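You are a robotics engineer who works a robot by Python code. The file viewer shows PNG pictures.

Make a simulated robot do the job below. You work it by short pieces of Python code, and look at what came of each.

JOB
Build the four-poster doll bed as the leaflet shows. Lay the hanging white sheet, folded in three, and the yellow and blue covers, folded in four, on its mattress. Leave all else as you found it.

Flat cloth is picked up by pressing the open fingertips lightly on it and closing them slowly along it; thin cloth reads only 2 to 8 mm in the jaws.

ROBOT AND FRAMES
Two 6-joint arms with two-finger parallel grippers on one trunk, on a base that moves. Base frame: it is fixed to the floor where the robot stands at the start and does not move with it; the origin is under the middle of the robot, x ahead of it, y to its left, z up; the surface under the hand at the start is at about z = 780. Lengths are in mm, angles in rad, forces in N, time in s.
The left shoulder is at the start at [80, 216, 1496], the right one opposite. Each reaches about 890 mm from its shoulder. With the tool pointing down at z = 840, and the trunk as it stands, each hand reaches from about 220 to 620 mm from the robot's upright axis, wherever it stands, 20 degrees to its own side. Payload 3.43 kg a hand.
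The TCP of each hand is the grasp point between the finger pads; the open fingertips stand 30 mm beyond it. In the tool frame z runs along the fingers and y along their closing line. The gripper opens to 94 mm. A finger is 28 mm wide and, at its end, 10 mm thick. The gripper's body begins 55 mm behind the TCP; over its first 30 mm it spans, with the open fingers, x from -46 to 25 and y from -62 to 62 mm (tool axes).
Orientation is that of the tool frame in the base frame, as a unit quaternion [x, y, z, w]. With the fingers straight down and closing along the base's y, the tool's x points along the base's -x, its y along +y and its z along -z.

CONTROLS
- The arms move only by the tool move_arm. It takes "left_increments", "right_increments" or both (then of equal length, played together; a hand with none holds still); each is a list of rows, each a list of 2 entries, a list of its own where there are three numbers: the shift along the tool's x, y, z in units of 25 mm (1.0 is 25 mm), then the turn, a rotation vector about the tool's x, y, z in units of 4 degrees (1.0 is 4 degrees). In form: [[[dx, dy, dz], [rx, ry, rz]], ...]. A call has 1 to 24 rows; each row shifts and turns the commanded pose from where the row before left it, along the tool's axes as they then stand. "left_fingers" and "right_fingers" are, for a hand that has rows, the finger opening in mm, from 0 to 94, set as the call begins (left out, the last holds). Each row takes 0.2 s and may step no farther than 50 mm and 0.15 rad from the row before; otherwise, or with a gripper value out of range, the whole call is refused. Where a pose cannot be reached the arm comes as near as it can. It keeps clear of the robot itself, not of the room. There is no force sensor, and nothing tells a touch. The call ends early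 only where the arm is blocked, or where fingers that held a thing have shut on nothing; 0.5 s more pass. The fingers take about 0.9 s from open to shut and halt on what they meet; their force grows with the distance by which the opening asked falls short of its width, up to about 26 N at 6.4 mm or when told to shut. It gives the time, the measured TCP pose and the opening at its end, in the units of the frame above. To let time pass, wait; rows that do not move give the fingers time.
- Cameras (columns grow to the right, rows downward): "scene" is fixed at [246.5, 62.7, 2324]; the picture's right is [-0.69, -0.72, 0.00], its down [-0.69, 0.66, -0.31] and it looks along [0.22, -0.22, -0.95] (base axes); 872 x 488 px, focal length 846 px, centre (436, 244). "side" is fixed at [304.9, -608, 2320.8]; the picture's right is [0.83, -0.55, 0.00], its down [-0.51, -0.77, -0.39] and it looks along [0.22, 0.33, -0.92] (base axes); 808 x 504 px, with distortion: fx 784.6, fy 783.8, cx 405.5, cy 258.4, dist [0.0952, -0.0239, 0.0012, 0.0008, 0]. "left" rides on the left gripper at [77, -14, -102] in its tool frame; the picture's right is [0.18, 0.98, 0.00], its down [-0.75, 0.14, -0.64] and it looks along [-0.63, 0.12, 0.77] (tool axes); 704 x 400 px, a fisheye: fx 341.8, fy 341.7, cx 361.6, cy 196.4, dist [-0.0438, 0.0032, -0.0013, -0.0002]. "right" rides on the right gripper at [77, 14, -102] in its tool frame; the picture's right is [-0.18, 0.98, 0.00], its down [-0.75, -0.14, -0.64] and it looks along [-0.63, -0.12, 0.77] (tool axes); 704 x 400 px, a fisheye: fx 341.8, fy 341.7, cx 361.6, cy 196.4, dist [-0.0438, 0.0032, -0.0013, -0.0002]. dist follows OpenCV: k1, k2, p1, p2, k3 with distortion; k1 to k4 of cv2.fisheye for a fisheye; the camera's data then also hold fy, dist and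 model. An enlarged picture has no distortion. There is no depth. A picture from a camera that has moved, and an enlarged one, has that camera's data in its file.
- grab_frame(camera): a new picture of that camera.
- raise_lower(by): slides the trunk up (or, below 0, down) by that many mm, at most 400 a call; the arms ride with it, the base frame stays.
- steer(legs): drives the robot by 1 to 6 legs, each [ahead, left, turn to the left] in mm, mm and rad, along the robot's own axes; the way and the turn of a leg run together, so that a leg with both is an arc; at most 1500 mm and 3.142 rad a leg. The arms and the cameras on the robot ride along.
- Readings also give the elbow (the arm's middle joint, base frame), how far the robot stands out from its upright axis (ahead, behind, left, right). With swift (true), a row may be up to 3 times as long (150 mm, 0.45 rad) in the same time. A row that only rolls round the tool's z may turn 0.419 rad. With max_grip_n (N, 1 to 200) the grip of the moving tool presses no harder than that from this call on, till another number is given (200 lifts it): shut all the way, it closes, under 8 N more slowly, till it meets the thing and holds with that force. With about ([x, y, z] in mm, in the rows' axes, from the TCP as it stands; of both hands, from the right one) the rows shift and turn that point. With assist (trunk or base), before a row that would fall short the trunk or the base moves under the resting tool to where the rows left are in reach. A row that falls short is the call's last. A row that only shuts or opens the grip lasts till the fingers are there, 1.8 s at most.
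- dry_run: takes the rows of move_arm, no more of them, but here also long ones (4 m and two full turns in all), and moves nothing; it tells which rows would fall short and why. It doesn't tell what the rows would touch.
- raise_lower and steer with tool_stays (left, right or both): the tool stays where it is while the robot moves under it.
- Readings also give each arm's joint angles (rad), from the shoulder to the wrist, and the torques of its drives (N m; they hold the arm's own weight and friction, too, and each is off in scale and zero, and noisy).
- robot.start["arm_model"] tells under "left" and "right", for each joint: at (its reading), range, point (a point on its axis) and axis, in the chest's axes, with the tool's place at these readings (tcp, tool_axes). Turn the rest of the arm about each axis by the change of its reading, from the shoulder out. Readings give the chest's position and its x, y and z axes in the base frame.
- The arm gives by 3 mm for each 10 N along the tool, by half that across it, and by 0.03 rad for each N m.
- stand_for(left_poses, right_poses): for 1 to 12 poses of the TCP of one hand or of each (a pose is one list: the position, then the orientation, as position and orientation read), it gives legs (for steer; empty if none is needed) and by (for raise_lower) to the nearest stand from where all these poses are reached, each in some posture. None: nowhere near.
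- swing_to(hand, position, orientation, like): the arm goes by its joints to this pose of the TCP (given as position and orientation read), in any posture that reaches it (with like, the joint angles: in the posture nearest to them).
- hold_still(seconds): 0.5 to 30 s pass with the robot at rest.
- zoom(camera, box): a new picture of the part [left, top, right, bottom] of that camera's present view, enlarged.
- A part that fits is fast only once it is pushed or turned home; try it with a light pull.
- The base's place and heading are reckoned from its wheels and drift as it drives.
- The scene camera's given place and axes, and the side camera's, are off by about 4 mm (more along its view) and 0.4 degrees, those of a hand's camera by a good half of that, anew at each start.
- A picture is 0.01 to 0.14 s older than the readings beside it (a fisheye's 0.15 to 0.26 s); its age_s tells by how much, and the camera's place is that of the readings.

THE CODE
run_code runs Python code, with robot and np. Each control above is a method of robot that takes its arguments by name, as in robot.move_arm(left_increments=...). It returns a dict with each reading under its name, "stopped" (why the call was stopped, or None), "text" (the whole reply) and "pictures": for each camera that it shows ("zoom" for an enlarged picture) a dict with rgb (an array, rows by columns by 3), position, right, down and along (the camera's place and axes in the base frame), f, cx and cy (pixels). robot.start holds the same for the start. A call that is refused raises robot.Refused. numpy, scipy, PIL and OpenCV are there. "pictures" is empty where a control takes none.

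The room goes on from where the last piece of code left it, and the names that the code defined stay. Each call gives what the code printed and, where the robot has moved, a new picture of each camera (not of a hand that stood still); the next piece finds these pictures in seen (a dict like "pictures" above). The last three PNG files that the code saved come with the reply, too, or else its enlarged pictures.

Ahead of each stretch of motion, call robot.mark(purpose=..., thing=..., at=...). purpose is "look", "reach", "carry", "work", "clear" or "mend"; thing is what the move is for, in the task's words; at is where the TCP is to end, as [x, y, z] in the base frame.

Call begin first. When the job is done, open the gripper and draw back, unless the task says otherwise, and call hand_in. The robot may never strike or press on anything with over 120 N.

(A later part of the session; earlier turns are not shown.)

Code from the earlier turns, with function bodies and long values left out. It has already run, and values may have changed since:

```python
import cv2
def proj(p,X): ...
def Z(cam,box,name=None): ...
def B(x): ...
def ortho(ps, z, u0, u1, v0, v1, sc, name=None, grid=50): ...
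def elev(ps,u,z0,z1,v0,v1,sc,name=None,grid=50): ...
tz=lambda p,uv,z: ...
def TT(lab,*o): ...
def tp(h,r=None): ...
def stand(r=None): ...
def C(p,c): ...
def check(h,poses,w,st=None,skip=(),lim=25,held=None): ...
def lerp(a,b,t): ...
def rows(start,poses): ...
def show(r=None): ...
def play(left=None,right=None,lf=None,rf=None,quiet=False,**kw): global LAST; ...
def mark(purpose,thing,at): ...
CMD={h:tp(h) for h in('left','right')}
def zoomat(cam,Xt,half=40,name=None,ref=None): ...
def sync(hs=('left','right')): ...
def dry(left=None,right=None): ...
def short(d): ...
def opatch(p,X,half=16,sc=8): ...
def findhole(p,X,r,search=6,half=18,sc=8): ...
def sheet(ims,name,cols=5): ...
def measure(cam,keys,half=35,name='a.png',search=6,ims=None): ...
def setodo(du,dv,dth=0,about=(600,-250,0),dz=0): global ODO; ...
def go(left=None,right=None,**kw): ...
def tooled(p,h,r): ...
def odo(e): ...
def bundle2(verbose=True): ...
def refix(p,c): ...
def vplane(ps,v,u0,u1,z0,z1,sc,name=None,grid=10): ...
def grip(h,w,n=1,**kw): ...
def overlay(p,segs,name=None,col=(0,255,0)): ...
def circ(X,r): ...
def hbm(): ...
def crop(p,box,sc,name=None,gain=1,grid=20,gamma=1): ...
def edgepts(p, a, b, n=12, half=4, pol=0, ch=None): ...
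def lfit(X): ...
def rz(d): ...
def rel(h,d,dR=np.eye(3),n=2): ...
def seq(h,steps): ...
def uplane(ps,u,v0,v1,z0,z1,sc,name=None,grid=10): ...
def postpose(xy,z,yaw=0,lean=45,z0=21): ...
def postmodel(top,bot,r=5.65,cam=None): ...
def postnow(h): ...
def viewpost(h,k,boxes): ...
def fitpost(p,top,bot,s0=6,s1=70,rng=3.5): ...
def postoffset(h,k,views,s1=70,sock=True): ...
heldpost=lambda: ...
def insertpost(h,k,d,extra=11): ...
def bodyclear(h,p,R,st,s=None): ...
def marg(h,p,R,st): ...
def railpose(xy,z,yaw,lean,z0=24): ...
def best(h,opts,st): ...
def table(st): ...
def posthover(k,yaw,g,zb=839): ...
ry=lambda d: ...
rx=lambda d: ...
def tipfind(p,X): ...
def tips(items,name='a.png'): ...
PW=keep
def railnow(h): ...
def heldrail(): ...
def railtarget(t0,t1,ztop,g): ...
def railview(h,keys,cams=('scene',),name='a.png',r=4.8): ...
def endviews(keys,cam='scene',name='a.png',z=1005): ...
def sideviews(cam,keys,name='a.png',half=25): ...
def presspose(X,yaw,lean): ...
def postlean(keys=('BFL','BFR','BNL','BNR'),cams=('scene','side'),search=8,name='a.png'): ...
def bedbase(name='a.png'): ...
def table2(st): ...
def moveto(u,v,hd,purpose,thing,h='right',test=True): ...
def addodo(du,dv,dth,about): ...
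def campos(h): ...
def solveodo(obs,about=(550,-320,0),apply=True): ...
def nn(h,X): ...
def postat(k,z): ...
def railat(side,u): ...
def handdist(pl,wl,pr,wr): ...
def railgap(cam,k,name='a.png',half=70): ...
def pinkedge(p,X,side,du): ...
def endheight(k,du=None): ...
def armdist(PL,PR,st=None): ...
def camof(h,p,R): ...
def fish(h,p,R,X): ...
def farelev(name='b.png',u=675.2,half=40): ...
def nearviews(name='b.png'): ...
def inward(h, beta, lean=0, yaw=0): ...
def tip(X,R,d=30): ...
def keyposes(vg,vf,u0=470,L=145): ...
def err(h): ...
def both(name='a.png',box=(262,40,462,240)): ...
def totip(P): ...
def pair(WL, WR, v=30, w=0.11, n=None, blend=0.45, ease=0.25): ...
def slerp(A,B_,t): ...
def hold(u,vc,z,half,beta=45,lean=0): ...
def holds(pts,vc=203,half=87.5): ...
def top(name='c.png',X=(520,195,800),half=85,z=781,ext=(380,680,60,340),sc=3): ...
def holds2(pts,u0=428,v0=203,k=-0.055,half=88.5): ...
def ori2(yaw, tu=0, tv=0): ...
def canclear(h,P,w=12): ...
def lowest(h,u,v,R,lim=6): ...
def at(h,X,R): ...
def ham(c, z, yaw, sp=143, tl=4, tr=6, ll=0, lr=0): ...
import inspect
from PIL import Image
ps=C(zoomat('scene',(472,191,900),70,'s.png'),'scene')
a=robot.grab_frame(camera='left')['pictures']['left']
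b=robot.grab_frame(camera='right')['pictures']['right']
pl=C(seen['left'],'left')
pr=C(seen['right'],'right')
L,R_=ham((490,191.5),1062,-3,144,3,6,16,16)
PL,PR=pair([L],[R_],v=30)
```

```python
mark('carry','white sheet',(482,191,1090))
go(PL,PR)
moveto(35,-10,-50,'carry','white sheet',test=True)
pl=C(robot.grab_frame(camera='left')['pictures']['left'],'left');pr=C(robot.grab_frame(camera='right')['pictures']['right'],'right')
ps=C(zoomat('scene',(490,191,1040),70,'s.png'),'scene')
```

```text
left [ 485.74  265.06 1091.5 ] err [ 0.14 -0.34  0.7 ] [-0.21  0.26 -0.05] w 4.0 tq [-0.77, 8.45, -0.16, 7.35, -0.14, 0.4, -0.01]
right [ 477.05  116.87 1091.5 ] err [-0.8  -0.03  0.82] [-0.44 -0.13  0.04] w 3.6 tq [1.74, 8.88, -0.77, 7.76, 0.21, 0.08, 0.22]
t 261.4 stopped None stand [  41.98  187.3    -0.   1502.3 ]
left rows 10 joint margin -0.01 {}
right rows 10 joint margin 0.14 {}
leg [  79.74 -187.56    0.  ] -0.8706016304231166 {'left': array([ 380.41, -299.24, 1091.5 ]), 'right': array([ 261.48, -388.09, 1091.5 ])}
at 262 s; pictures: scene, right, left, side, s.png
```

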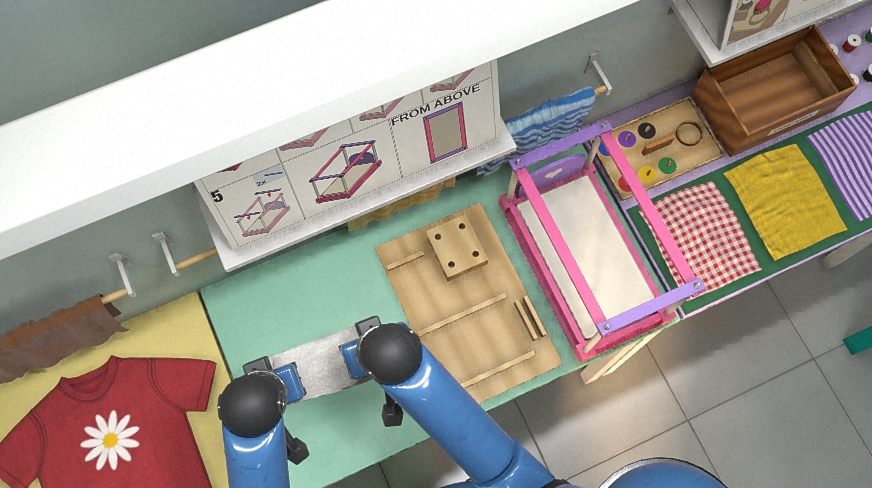

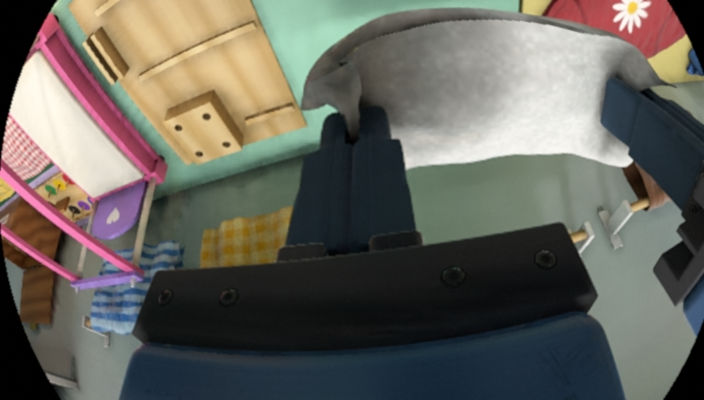

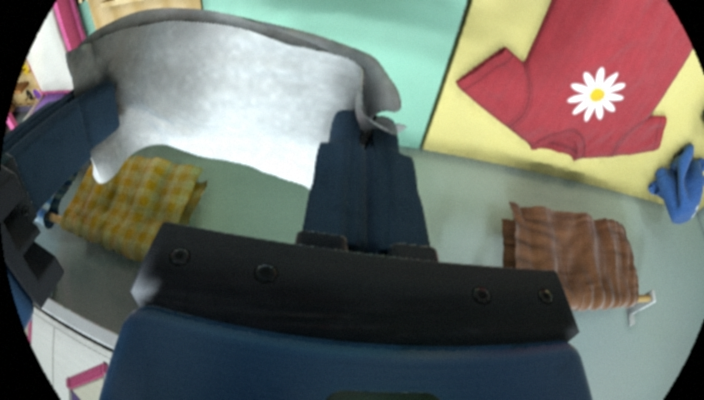

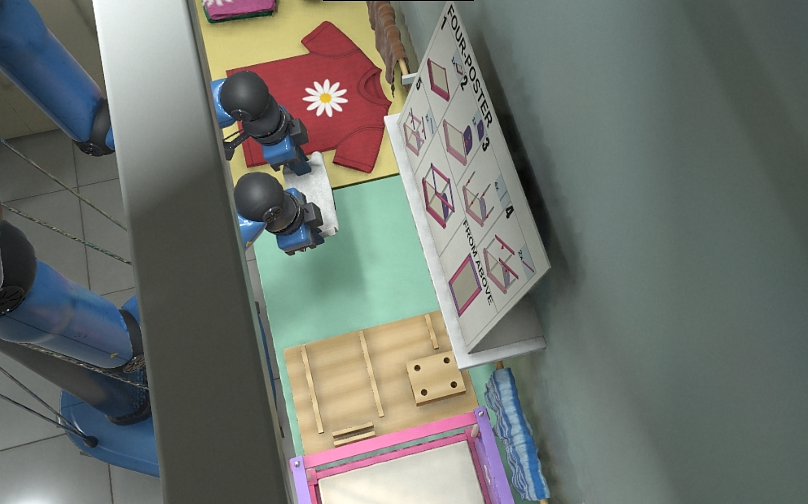

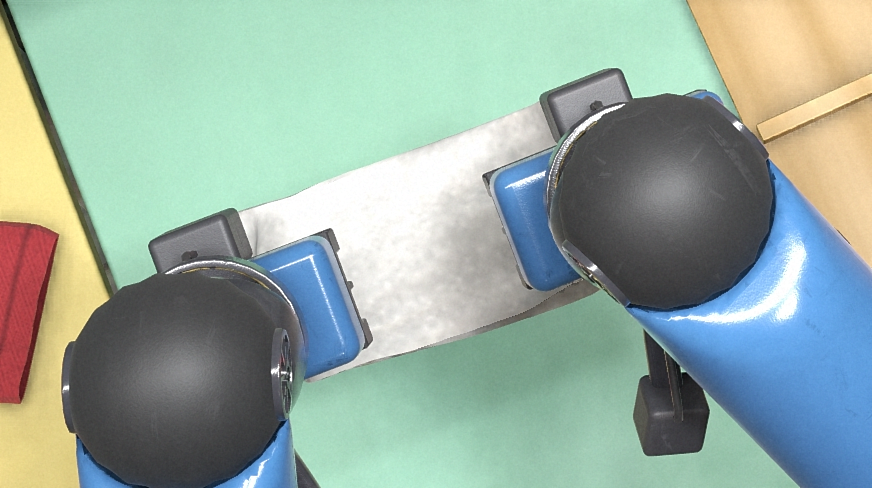

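```python
moveto(35,-10,-50,'carry','white sheet',test=False)
print(PW)
a=robot.grab_frame(camera='left')['pictures']['left'];b=robot.grab_frame(camera='right')['pictures']['right']
pl=C(a,'left');pr=C(b,'right')
for k,X in dict(BFL=(685.2,-237.2,1013.4),BFR=(684.6,-401.9,1013.4),BNL=(371.3,-238.8,1013.4),BNR=(370,-404.6,1013.4)).items():
    print(k,proj(pl,B(X)).round(),proj(pr,B(X)).round())
```

```text
left rows 10 joint margin -0.01 {}
right rows 10 joint margin 0.14 {}
leg [  79.74 -187.56    0.  ] -0.8706016304231166 {'left': array([ 380.41, -299.24, 1091.5 ]), 'right': array([ 261.48, -388.09, 1091.5 ])}
left [ 382.99 -297.15 1091.2 ] err [0. 0. 0.] [0. 0. 0.] w 3.8 tq [-0.72, 8.39, 0.04, 7.69, -0.22, 0.36, 0.02]
right [ 264.11 -386.18 1091.1 ] err [0. 0. 0.] [0. 0. 0.] w 3.6 tq [1.49, 8.94, -0.67, 8.08, 0.21, 0.28, 0.2]
t 264.7 stopped None stand [  36.66   -8.69   -0.87 1502.4 ]
{'BFL': array([ 686.3, -239. ,  824.3]), 'BFR': array([ 685.1, -404.7,  824.3]), 'BNL': array([ 370.5, -236.5,  824.3]), 'BNR': array([ 369.3, -402.3,  824.3]), 'pAf': array([701.26,   6.29, 803.18]), 'pAn': array([385.41,   6.14, 803.22]), 'pBf': array([701.41, -33.08, 803.18]), 'pBn': array([385.5 , -33.25, 803.21]), 'tFL': array([ 677.45,  -85.81, 1004.19]), 'tFR': array([ 677.78, -135.75, 1004.19]), 'tNL': array([ 617.98,  -85.99, 1004.21]), 'tNR': array([ 618.07, -135.57, 1004.22]), 'uAf': array([551.48, -83.2 , 803.21]), 'uAn': array([385.49, -83.24, 803.21]), 'uBf': array([ 551.9 , -130.22,  803.22]), 'uBn': array([ 386.  , -130.34,  803.18]), 'BtFL': array([677.45, -85.81, 817.  ]), 'BtFR': array([ 677.78, -135.75,  817.  ]), 'BtNL': array([617.98, -85.99, 817.  ]), 'BtNR': array([ 618.07, -135.57,  817.  ])}
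BFL [[596. 246.]] [[691. 133.]]
BFR [[471. 283.]] [[611. 204.]]
BNL [[453. -11.]] [[616. -30.]]
BNR [[249. 139.]] [[463. 138.]]
at 265 s; pictures: scene, right, left, side
```

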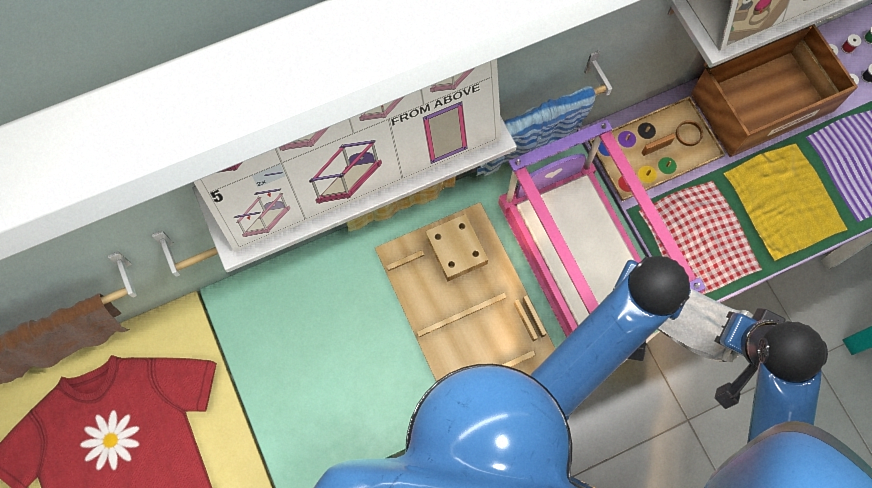

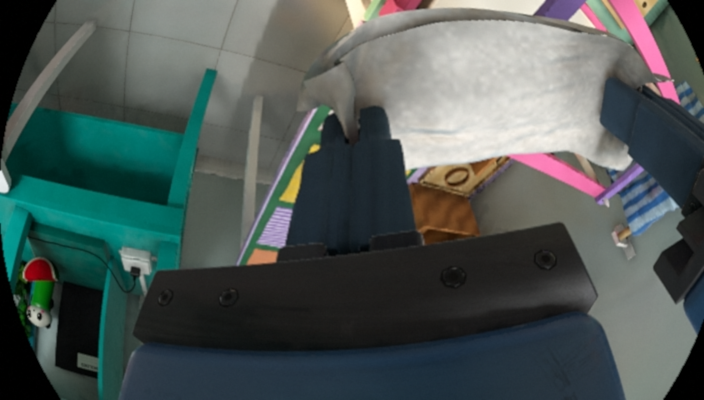

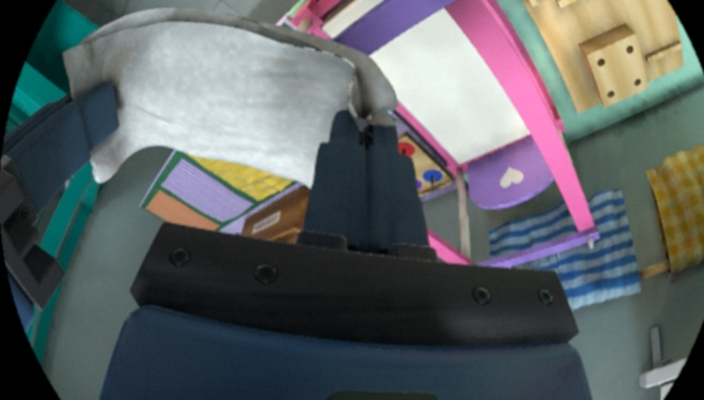

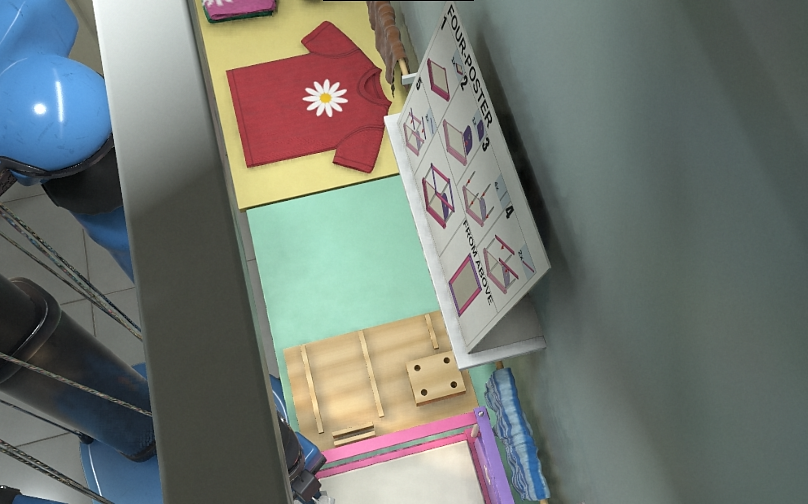

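```python
o=measure('left',['BtFL','BtFR','BtNL','BtNR'],half=20,search=14,name='a.png')
PIN=dict(BFL=(685.2,-237.2,1013.4),BFR=(684.6,-401.9,1013.4),BNL=(371.3,-238.8,1013.4),BNR=(370,-404.6,1013.4))
def pinview(cam,keys,half=20):
    ims=[];out={}
    for k in keys:
        p=C(zoomat(cam,PIN[k],half),cam);im=p['rgb'].copy();uv=proj(p,B(PIN[k]))[0]
        cv2.drawMarker(im,tuple(int(x) for x in uv),(0,255,0),cv2.MARKER_CROSS,14,1);cv2.putText(im,cam+k,(2,14),0,0.5,(255,255,0),1)
        ims.append(im);out[k]=p;print(cam,k,uv,im.shape)
    return ims,out
i1,o1=pinview('left',['BFL']);i2,o2=pinview('right',['BFR'])
sheet(i1+i2,'b.png')
```

```text
left BtFL [679.24 -91.71] d [ 1.79 -5.89] score 68
left BtFR [ 679.06 -141.56] d [ 1.28 -5.81] score 58
left BtNL [619.4  -91.53] d [ 1.42 -5.53] score 76
left BtNR [ 619.24 -141.37] d [ 1.17 -5.8 ] score 73
left BFL [340.45 349.45] (704, 704, 3)
right BFR [338.88 351.86] (704, 704, 3)
at 265 s; pictures: a.png
```

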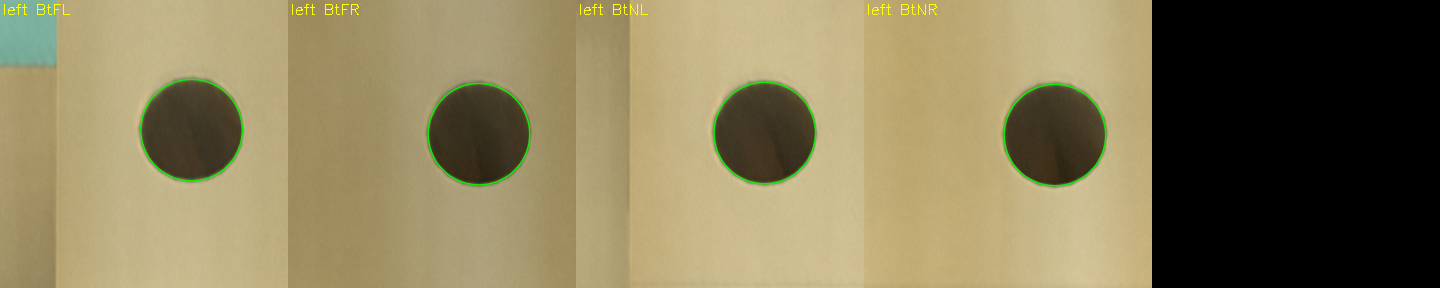

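```python
addodo(-1.4,5.8,0,(648,-111,0));sync()
i1,o1=pinview('left',['BFL']);i2,o2=pinview('right',['BFR'])
sheet([cv2.resize(i,(400,400)) for i in i1+i2],'b.png')
print(stand(),totip(tp('left'))[0],totip(tp('right'))[0])
cL,cR=totip(CMD['left']),totip(CMD['right']);c0=(cL[0]+cR[0])/2;y0=np.degrees(np.arctan2(-(cL[0]-cR[0])[0],(cL[0]-cR[0])[1]));print(c0,y0,np.linalg.norm(cL[0]-cR[0]))
WL=[];WR=[]
for t in (0.25,0.5,0.75,1):
    c=c0[:2]+(np.array([530,-320])-c0[:2])*t
    L,R_=ham(c,1062-12*t**3,y0+(-90-y0)*t,144,3,6+t,16-4*t,16-26*t)
    WL.append(L);WR.append(R_)
PL,PR=pair(WL,WR,v=28)
print(len(PL),short(dry(PL,PR)),armdist(PL,PR));check('left',PL,4);check('right',PR,4)
```

```text
left BFL [335.29 339.72] (704, 704, 3)
right BFR [328.59 355.2 ] (704, 704, 3)
(np.float64(35.257319627478516), np.float64(-2.8858652066652812), np.float64(-0.8708148793823224), np.float64(1502.3999999999999)) [ 385.31 -298.94 1062.41] [ 270.16 -385.14 1062.43]
[ 327.73 -342.04 1062.42] -53.18051957303162 143.84487837475837
10 every row is in reach [62, 63, 63, 63, 63, 63, 57, 48, 42, 39]
left rows 10 joint margin 0.11 {}
right rows 10 joint margin 0.04 {}
at 265 s; pictures: scene, side, b.png
```

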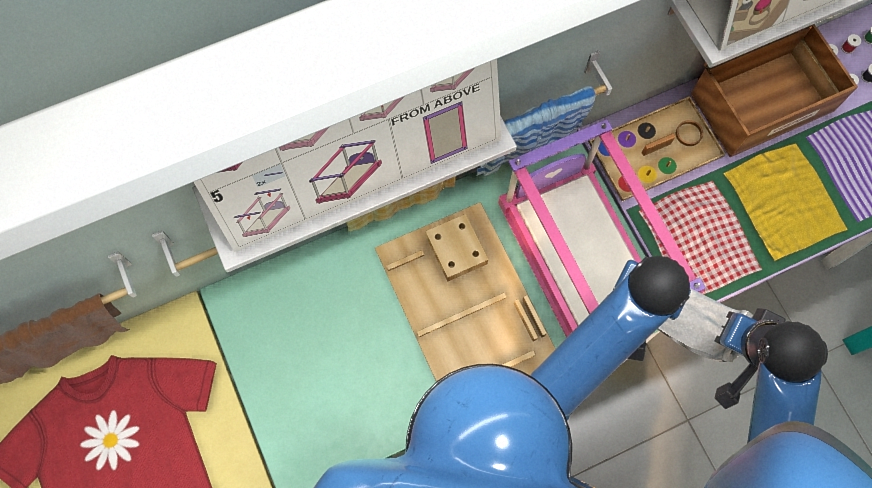

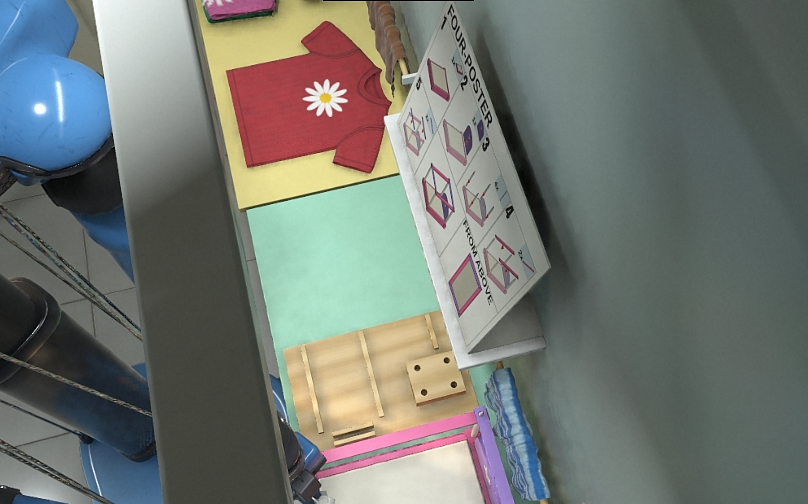

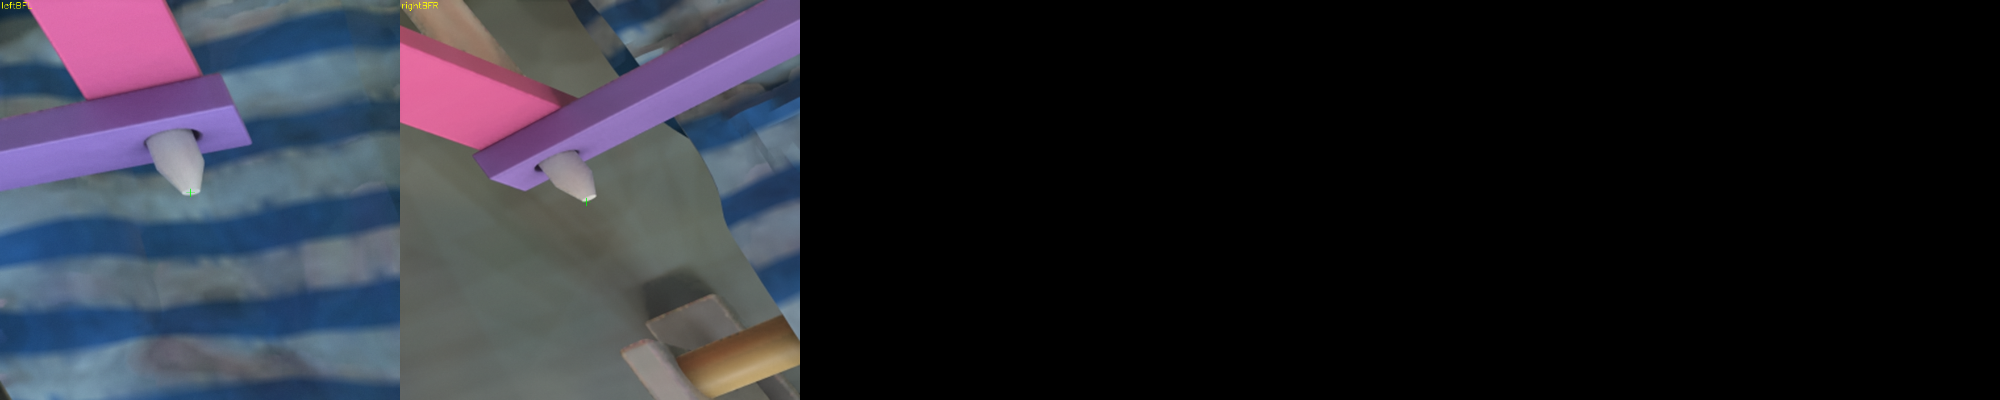

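```python
L,R_=ham((530,-320),965,-90,144,3,7,8,-8)
PL,PR=pair(WL+[L],WR+[R_],v=27)
print(len(PL),short(dry(PL,PR)),armdist(PL,PR));check('left',PL,4);check('right',PR,4)
print([np.round((totip(a)[0]+totip(b)[0])/2) for a,b in zip(PL,PR)])
mark('carry','white sheet',(530,-320,995))
go(PL,PR)
```

```text
14 every row is in reach [62, 63, 63, 63, 63, 63, 63, 53, 44, 39, 41, 44, 46, 48]
left rows 14 joint margin 0.11 {}
right rows 14 joint margin 0.04 {}
[array([ 335., -341., 1062.]), array([ 348., -340., 1062.]), array([ 366., -338., 1062.]), array([ 389., -335., 1062.]), array([ 414., -333., 1061.]), array([ 438., -330., 1060.]), array([ 463., -327., 1058.]), array([ 488., -325., 1056.]), array([ 513., -322., 1052.]), array([ 529., -320., 1033.]), array([ 530., -320., 1008.]), array([ 530., -320.,  987.]), array([ 530., -320.,  973.]), array([ 530., -320.,  965.])]
left [ 604.11 -315.43  994.8 ] err [0.54 0.4  0.13] [0.16 0.03 0.  ] w 3.8 tq [-0.83, 15.98, -0.09, 8.67, 0.0, 0.25, 0.02]
right [ 455.12 -323.14  994.6 ] err [0.78 1.   0.11] [0.3  0.24 0.3 ] w 3.6 tq [1.11, 18.73, -0.76, 8.67, 0.52, -0.24, 0.22]
t 268.1 stopped None stand [  35.87   -1.61   -0.87 1502.4 ]
at 268 s; pictures: scene, right, left, side
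```

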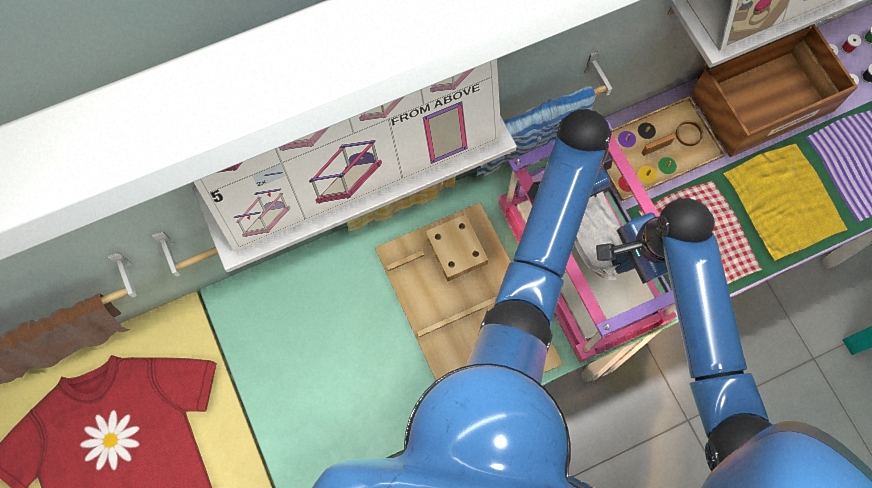

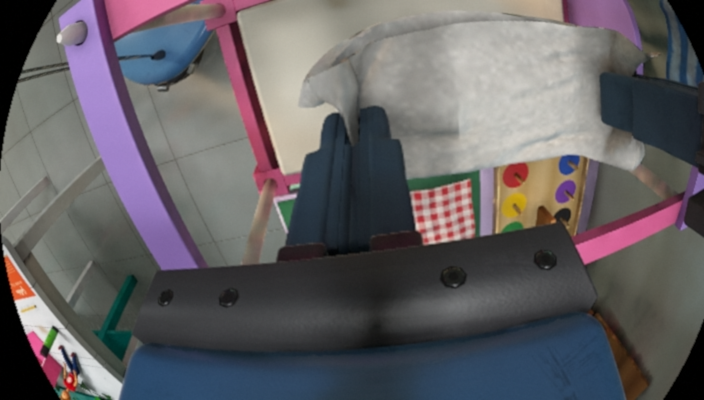

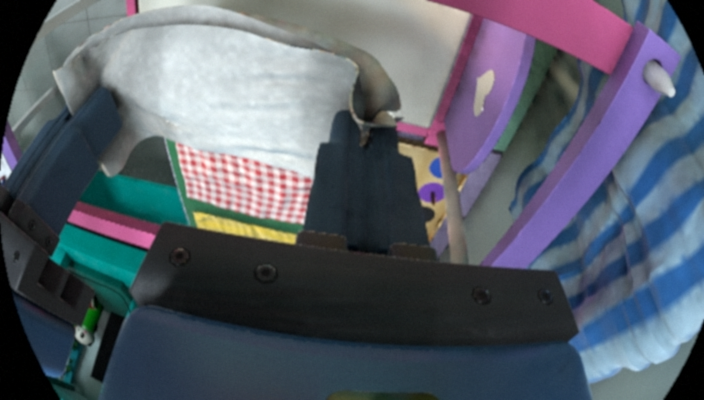

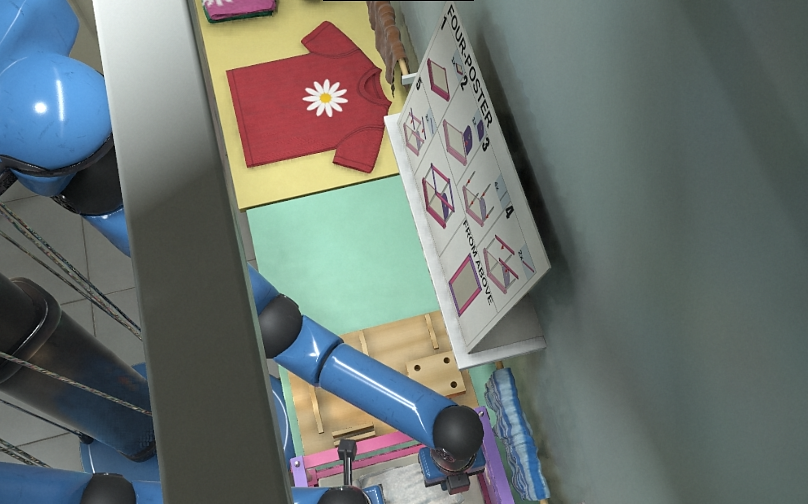

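```python
i1,o1=pinview('left',['BFL'],25);i2,o2=pinview('right',['BNL'],25)
sheet([cv2.resize(i,(500,500)) for i in i1+i2],'b.png',2)
st=stand()
for z in (885,875,865,860,855):
  for vc in (-320,-326,-332):
    row=[]
    for ll in (4,0,-4,-8,-12,-16):
        L,R_=ham((530,vc),z,-90,144,3,7,ll,ll-6)
        row.append('%d:%.0f/%.2f %.0f/%.2f'%(ll,canclear('left',tip(*L),34),marg('left',*tip(*L),st),canclear('right',tip(*R_),34),marg('right',*tip(*R_),st)))
    print(z,vc,' | '.join(row))
```

```text
left BFL [291.9  388.12] (704, 704, 3)
right BNL [284.68 616.11] (704, 704, 3)
885 -320 4:7/0.33 14/0.33 | 0:13/0.24 14/0.31 | -4:18/0.11 6/0.25 | -8:10/-0.11 -2/0.19 | -12:2/-1.00 -4/0.09 | -16:-4/-1.00 -4/-0.05
885 -326 4:7/0.30 14/0.33 | 0:13/0.20 8/0.29 | -4:12/0.05 0/0.24 | -8:5/-1.00 -4/0.17 | -12:-2/-1.00 -4/0.07 | -16:-4/-1.00 -4/-0.10
885 -332 4:7/0.26 10/0.32 | 0:13/0.15 2/0.28 | -4:6/-0.02 -4/0.22 | -8:-1/-1.00 -4/0.14 | -12:-2/-1.00 -3/0.04 | -16:-4/-1.00 -4/-0.17
875 -320 4:-3/0.27 6/0.29 | 0:3/0.17 11/0.24 | -4:8/0.01 4/0.19 | -8:9/-1.00 -4/0.11 | -12:0/-1.00 -4/-0.01 | -16:-2/-1.00 -4/-1.00
875 -326 4:-3/0.24 6/0.27 | 0:3/0.12 7/0.23 | -4:8/-0.07 -1/0.17 | -8:3/-1.00 -4/0.08 | -12:-4/-1.00 -4/-0.05 | -16:-3/-1.00 -4/-1.00
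875 -332 4:-3/0.20 7/0.26 | 0:3/0.07 1/0.21 | -4:6/-0.19 -3/0.15 | -8:-3/-1.00 -4/0.06 | -12:-4/-1.00 -4/-0.09 | -16:-4/-1.00 -4/-1.00
865 -320 4:-4/0.21 -4/0.22 | 0:-4/0.09 2/0.17 | -4:-2/-0.13 3/0.11 | -8:5/-1.00 -3/0.01 | -12:-2/-1.00 -4/-0.19 | -16:-3/-1.00 -4/-1.00
865 -326 4:-4/0.17 -3/0.21 | 0:-4/0.03 3/0.16 | -4:-1/-1.00 -3/0.08 | -8:1/-1.00 -3/-0.03 | -12:-4/-1.00 -4/-1.00 | -16:-3/-1.00 -4/-1.00
865 -332 4:-4/0.12 -3/0.19 | 0:-4/-0.05 0/0.14 | -4:2/-1.00 -4/0.06 | -8:-2/-1.00 -4/-0.06 | -12:-4/-1.00 -4/-1.00 | -16:-3/-1.00 -4/-1.00
860 -320 4:-3/0.17 -4/0.19 | 0:-4/0.04 -2/0.13 | -4:-4/-1.00 2/0.06 | -8:-0/-1.00 -4/-0.06 | -12:-3/-1.00 -4/-1.00 | -16:-3/-1.00 -4/-1.00
860 -326 4:-4/0.12 -4/0.17 | 0:-4/-0.03 -1/0.12 | -4:-3/-1.00 -3/0.03 | -8:1/-1.00 -4/-0.10 | -12:-3/-1.00 -4/-1.00 | -16:-4/-1.00 -4/-1.00
860 -332 4:-4/0.07 -4/0.16 | 0:-4/-0.13 -0/0.10 | -4:-2/-1.00 -3/0.01 | -8:-4/-1.00 -4/-0.16 | -12:-3/-1.00 -4/-1.00 | -16:-4/-1.00 -4/-1.00
855 -320 4:-4/0.13 -4/0.15 | 0:-4/-0.02 -4/0.09 | -4:-4/-1.00 1/0.00 | -8:-2/-1.00 -1/-0.15 | -12:-3/-1.00 -4/-1.00 | -16:-1/-1.00 -3/-1.00
855 -326 4:-4/0.08 -4/0.13 | 0:-4/-0.11 -3/0.07 | -4:-4/-1.00 -4/-0.02 | -8:-1/-1.00 -3/-0.24 | -12:-3/-1.00 -4/-1.00 | -16:-1/-1.00 -3/-1.00
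855 -332 4:-4/0.02 -4/0.11 | 0:-4/-1.00 -1/0.05 | -4:-3/-1.00 -4/-0.06 | -8:-3/-1.00 -4/-1.00 | -12:-4/-1.00 -4/-1.00 | -16:-3/-1.00 -4/-1.00
at 268 s; pictures: b.png
```

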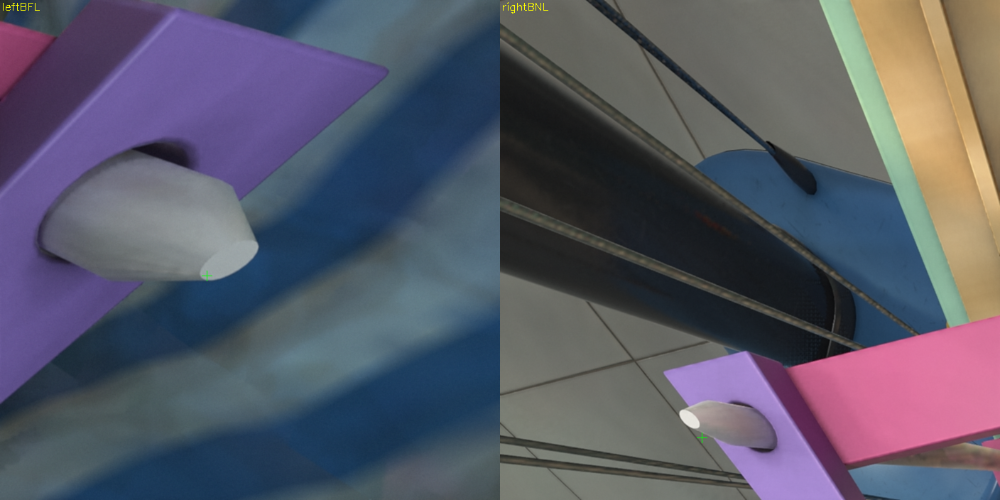

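```python
L,R_=ham((530,-320),882,-90,145,3,7,0,-7)
Lm,Rm=ham((530,-320),925,-90,144,3,7,2,-7.5)
PL,PR=pair([Lm,L],[Rm,R_],v=18)
print(len(PL),short(dry(PL,PR)),armdist(PL,PR),[round(canclear('left',p,34)) for p in PL],[round(canclear('right',p,34)) for p in PR])
mark('carry','white sheet',(530,-320,912))
go(PL,PR)
```

```text
6 every row is in reach [50, 53, 59, 64, 64, 64] [38, 28, 21, 20, 17, 10] [35, 23, 18, 15, 13, 12]
left [ 604.18 -319.23  911.9 ] err [ 0.11  0.77 -0.06] [0.12 0.14 0.01] w 3.8 tq [-0.65, 18.95, 0.0, 8.07, -0.22, 0.29, 0.04]
right [ 453.77 -322.03  911.2 ] err [-0.07  1.6  -0.35] [ 0.19  0.24 -0.19] w 3.6 tq [0.89, 18.38, -0.7, 7.8, 0.42, -0.4, 0.28]
t 270.4 stopped None stand [  36.35   -1.76   -0.87 1502.4 ]
at 270 s; pictures: scene, right, left, side
```

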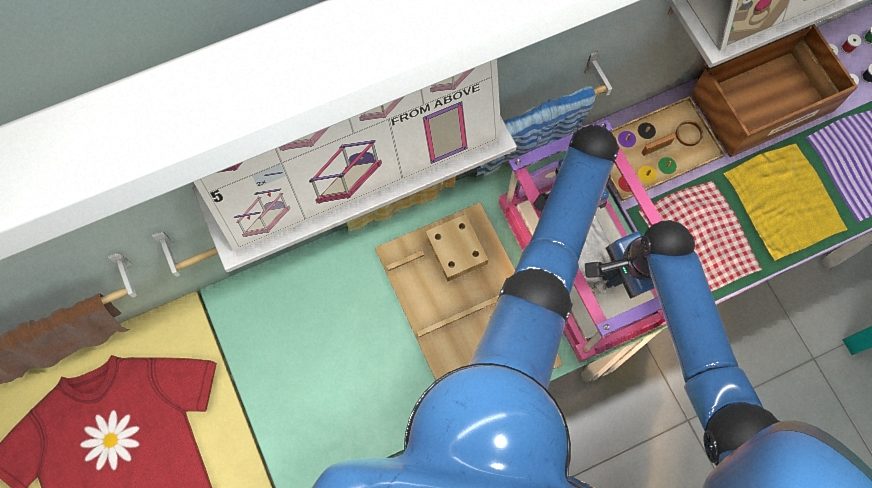

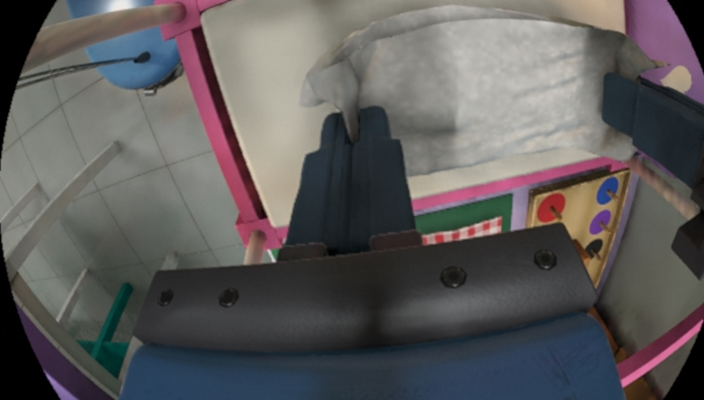

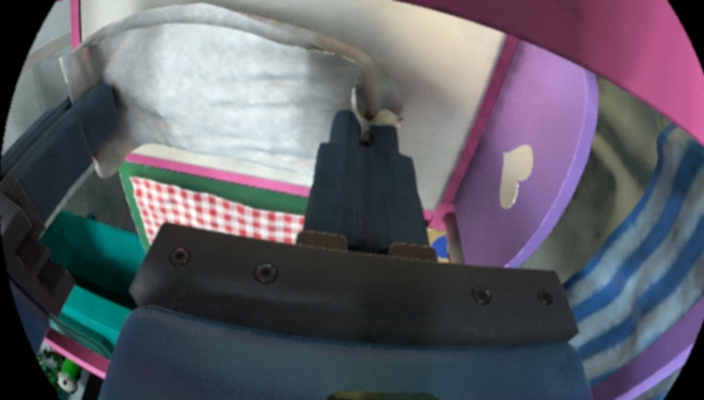

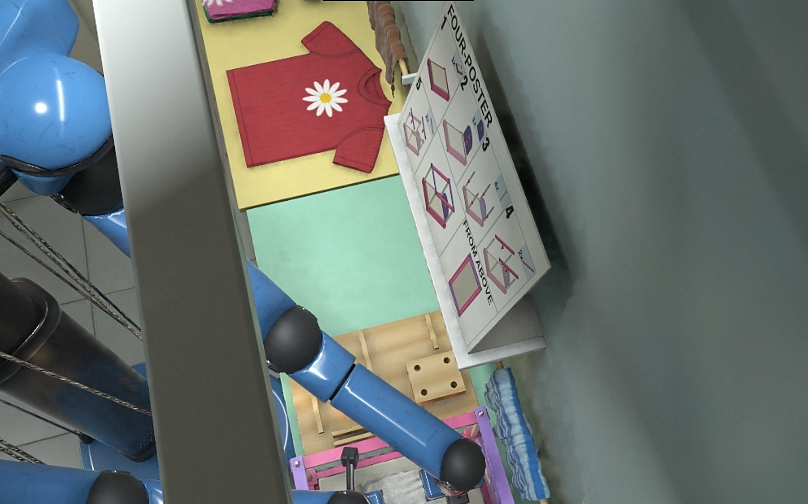

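```python
L,R_=ham((530,-320),883,-90,155,3,7,0,-7)
print(canclear('left',tip(*L),34),canclear('right',tip(*R_),34))
PL=[CMD['left']]*2+[lerp(CMD['left'],tip(*L),t) for t in(0.33,0.67,1)]
PR=[CMD['right']]*2+[lerp(CMD['right'],tip(*R_),t) for t in(0.33,0.67,1)]
mark('clear','white sheet',(530,-320,913))
go(PL,PR,lf=40,rf=40)
```

```text
10.72710060429074 8.421001223231201
left [ 609.55 -319.14  912.7 ] err [ 0.48  0.86 -0.26] [0.12 0.14 0.01] w 39.7 tq [-0.87, 17.37, -0.12, 8.11, -0.1, 0.06, 0.03]
right [ 449.06 -322.2   911.9 ] err [ 0.22  1.43 -0.65] [ 0.19  0.24 -0.19] w 39.5 tq [0.88, 19.95, -0.81, 7.87, 0.5, -0.06, 0.21]
t 272.4 stopped None stand [  36.31   -1.67   -0.87 1502.4 ]
at 272 s; pictures: scene, right, left, side
```

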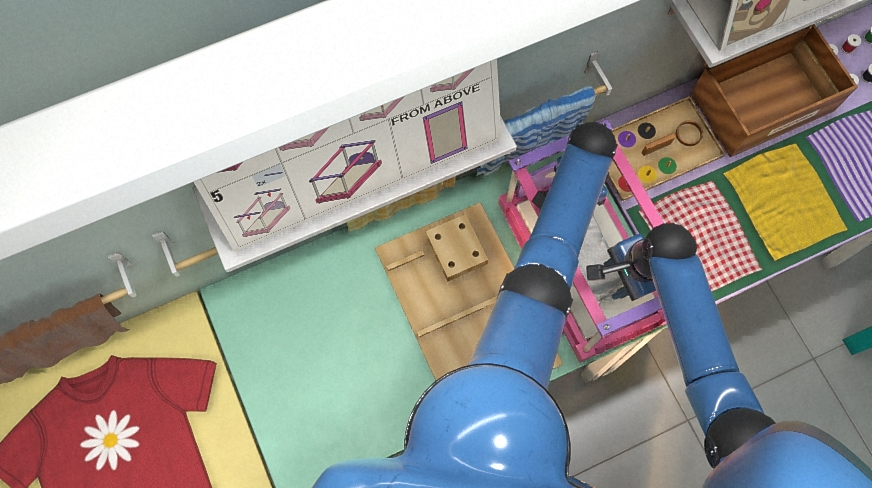

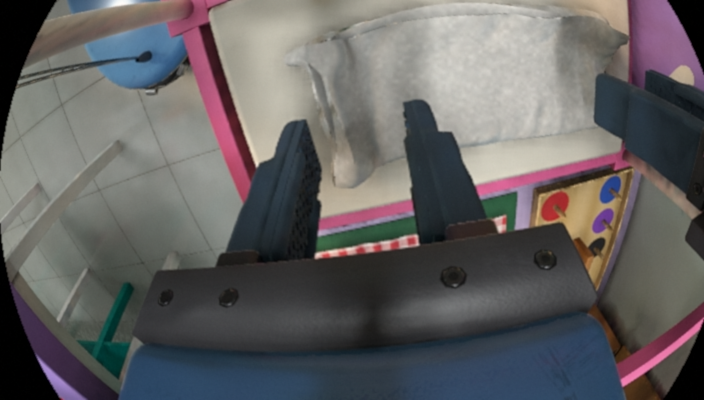

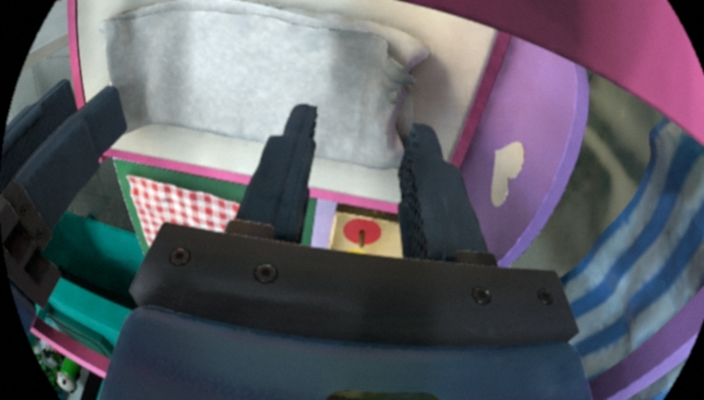

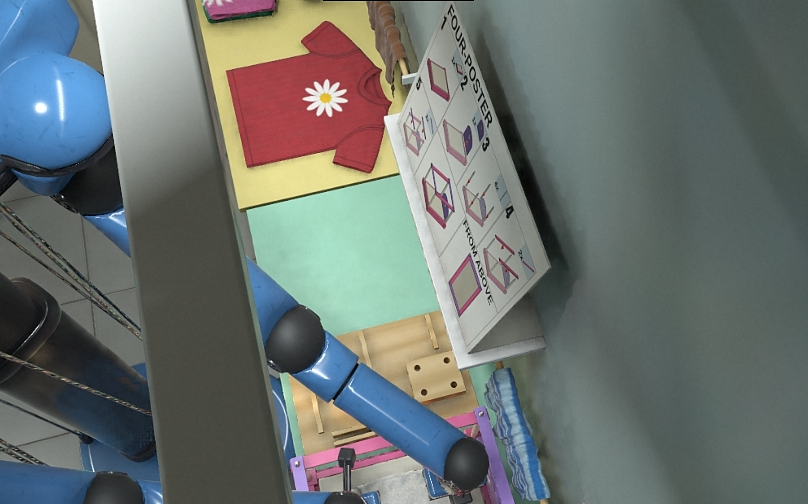

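```python
a=Z('left',(90,0,450,200));b=Z('right',(270,0,630,200))
pl=C(a,'left');pr=C(b,'right')
sheet([a['rgb'],b['rgb']],'a.png',2)
sheet([ortho([pl],838,390,670,-410,-230,3,None,20),ortho([pr],838,390,670,-410,-230,3,None,20)],'b.png',2)
```

```text
at 272 s; pictures: a.png, b.png
```

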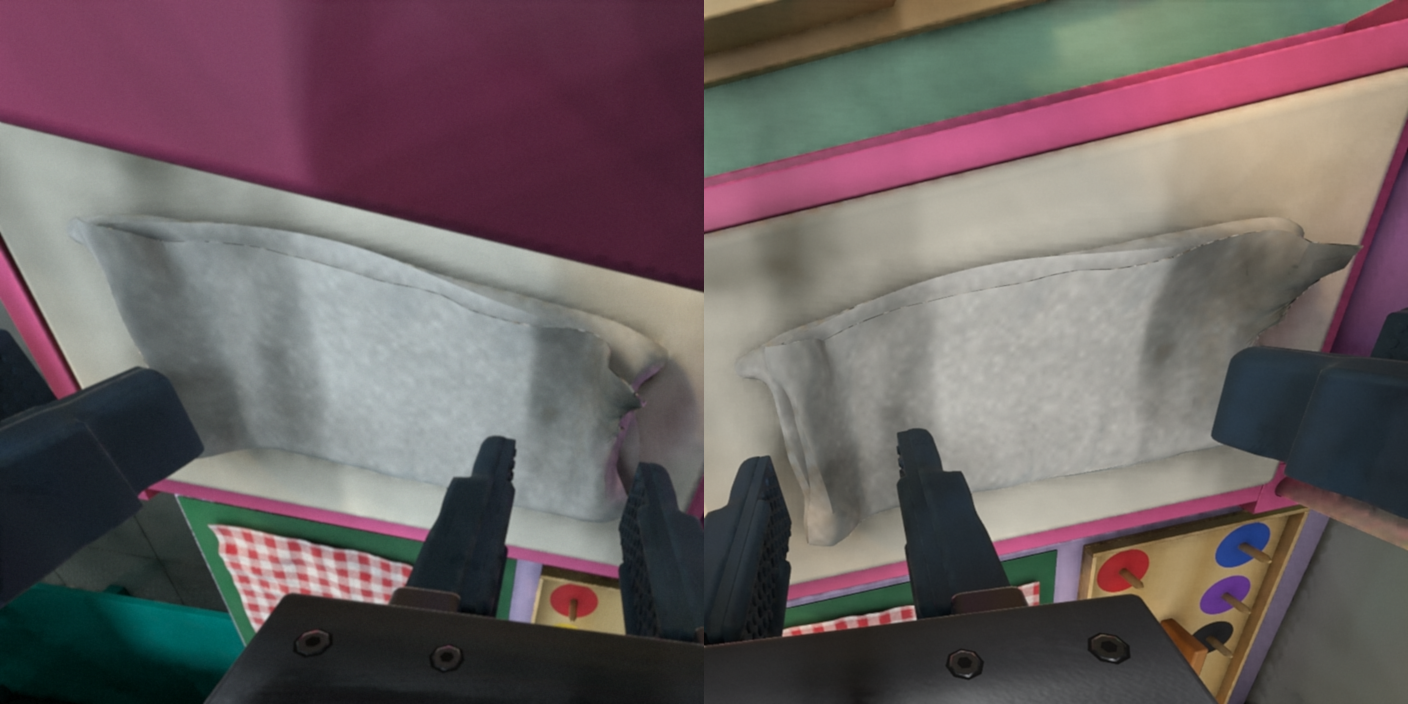

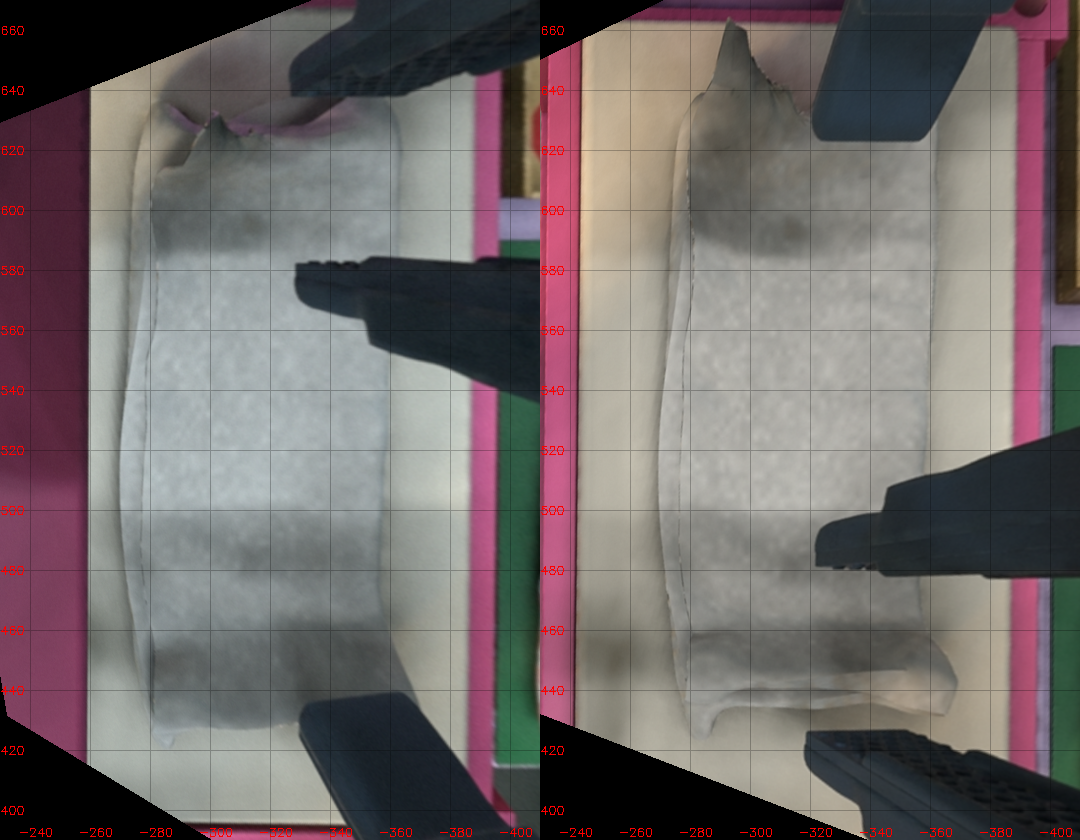

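View /tmp/a.png

```text
The path /tmp/a.png does not exist. Please provide a valid path.
```

```python
TT('far corner',(pl,(644,404)),(pr,(656,246)))
TT('near corner',(pl,(75,238)),(pr,(38,370)))
a=Z('left',(350,10,470,130));b=Z('right',(270,20,430,190));c=Z('right',(560,0,680,120));d=Z('left',(70,0,190,140))
sheet([cv2.resize(x['rgb'],(600,600)) for x in (a,c,d,b)],'a.png',2)
pa,pb,pc_,pd_=C(a,'left'),C(b,'right'),C(c,'right'),C(d,'left')
```

```text
far corner [ 626.73 -289.04  870.51] [ 0.6 -6.3  0.8  6.7]
near corner [ 426.78 -284.66  842.2 ] [-1.7 -3.6  1.2  2.7]
at 272 s; pictures: a.png
```

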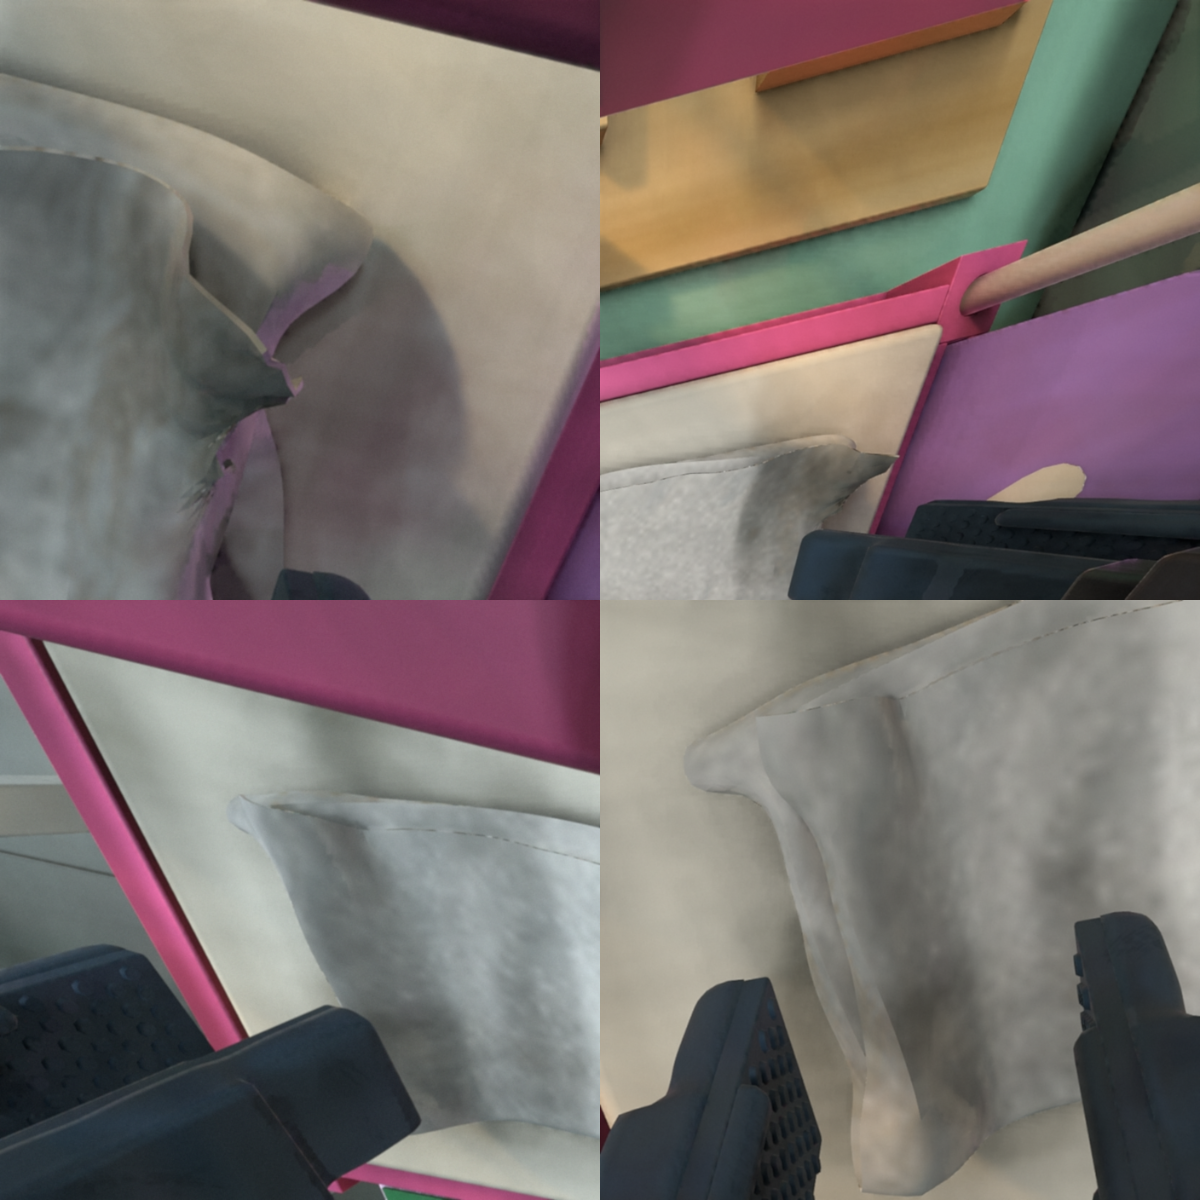

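```python
st=stand()
for yaw in (-50,-40,-30,-20):
    row=[]
    for tu in (0,6,12):
      for tv in (0,5):
        P=tip((628,-308,838),ori2(yaw,tu,tv));row.append('%d,%d: %.0f/%.2f'%(tu,tv,canclear('left',P,34),marg('left',*P,st)))
    print(yaw,' | '.join(row))
```

```text
-50 0,0: -4/-1.00 | 0,5: -4/-1.00 | 6,0: -4/0.01 | 6,5: -2/-1.00 | 12,0: 2/0.16 | 12,5: 3/-0.04
-40 0,0: -3/-1.00 | 0,5: 9/-1.00 | 6,0: 1/0.01 | 6,5: 9/-1.00 | 12,0: 9/0.16 | 12,5: 13/-0.04
-30 0,0: 10/-1.00 | 0,5: 10/-1.00 | 6,0: 12/0.01 | 6,5: 14/-1.00 | 12,0: 15/0.16 | 12,5: 20/-0.04
-20 0,0: 10/-1.00 | 0,5: 10/-1.00 | 6,0: 14/0.01 | 6,5: 14/-1.00 | 12,0: 17/0.16 | 12,5: 21/-0.04
at 272 s; pictures: none, as the robot has not moved
```

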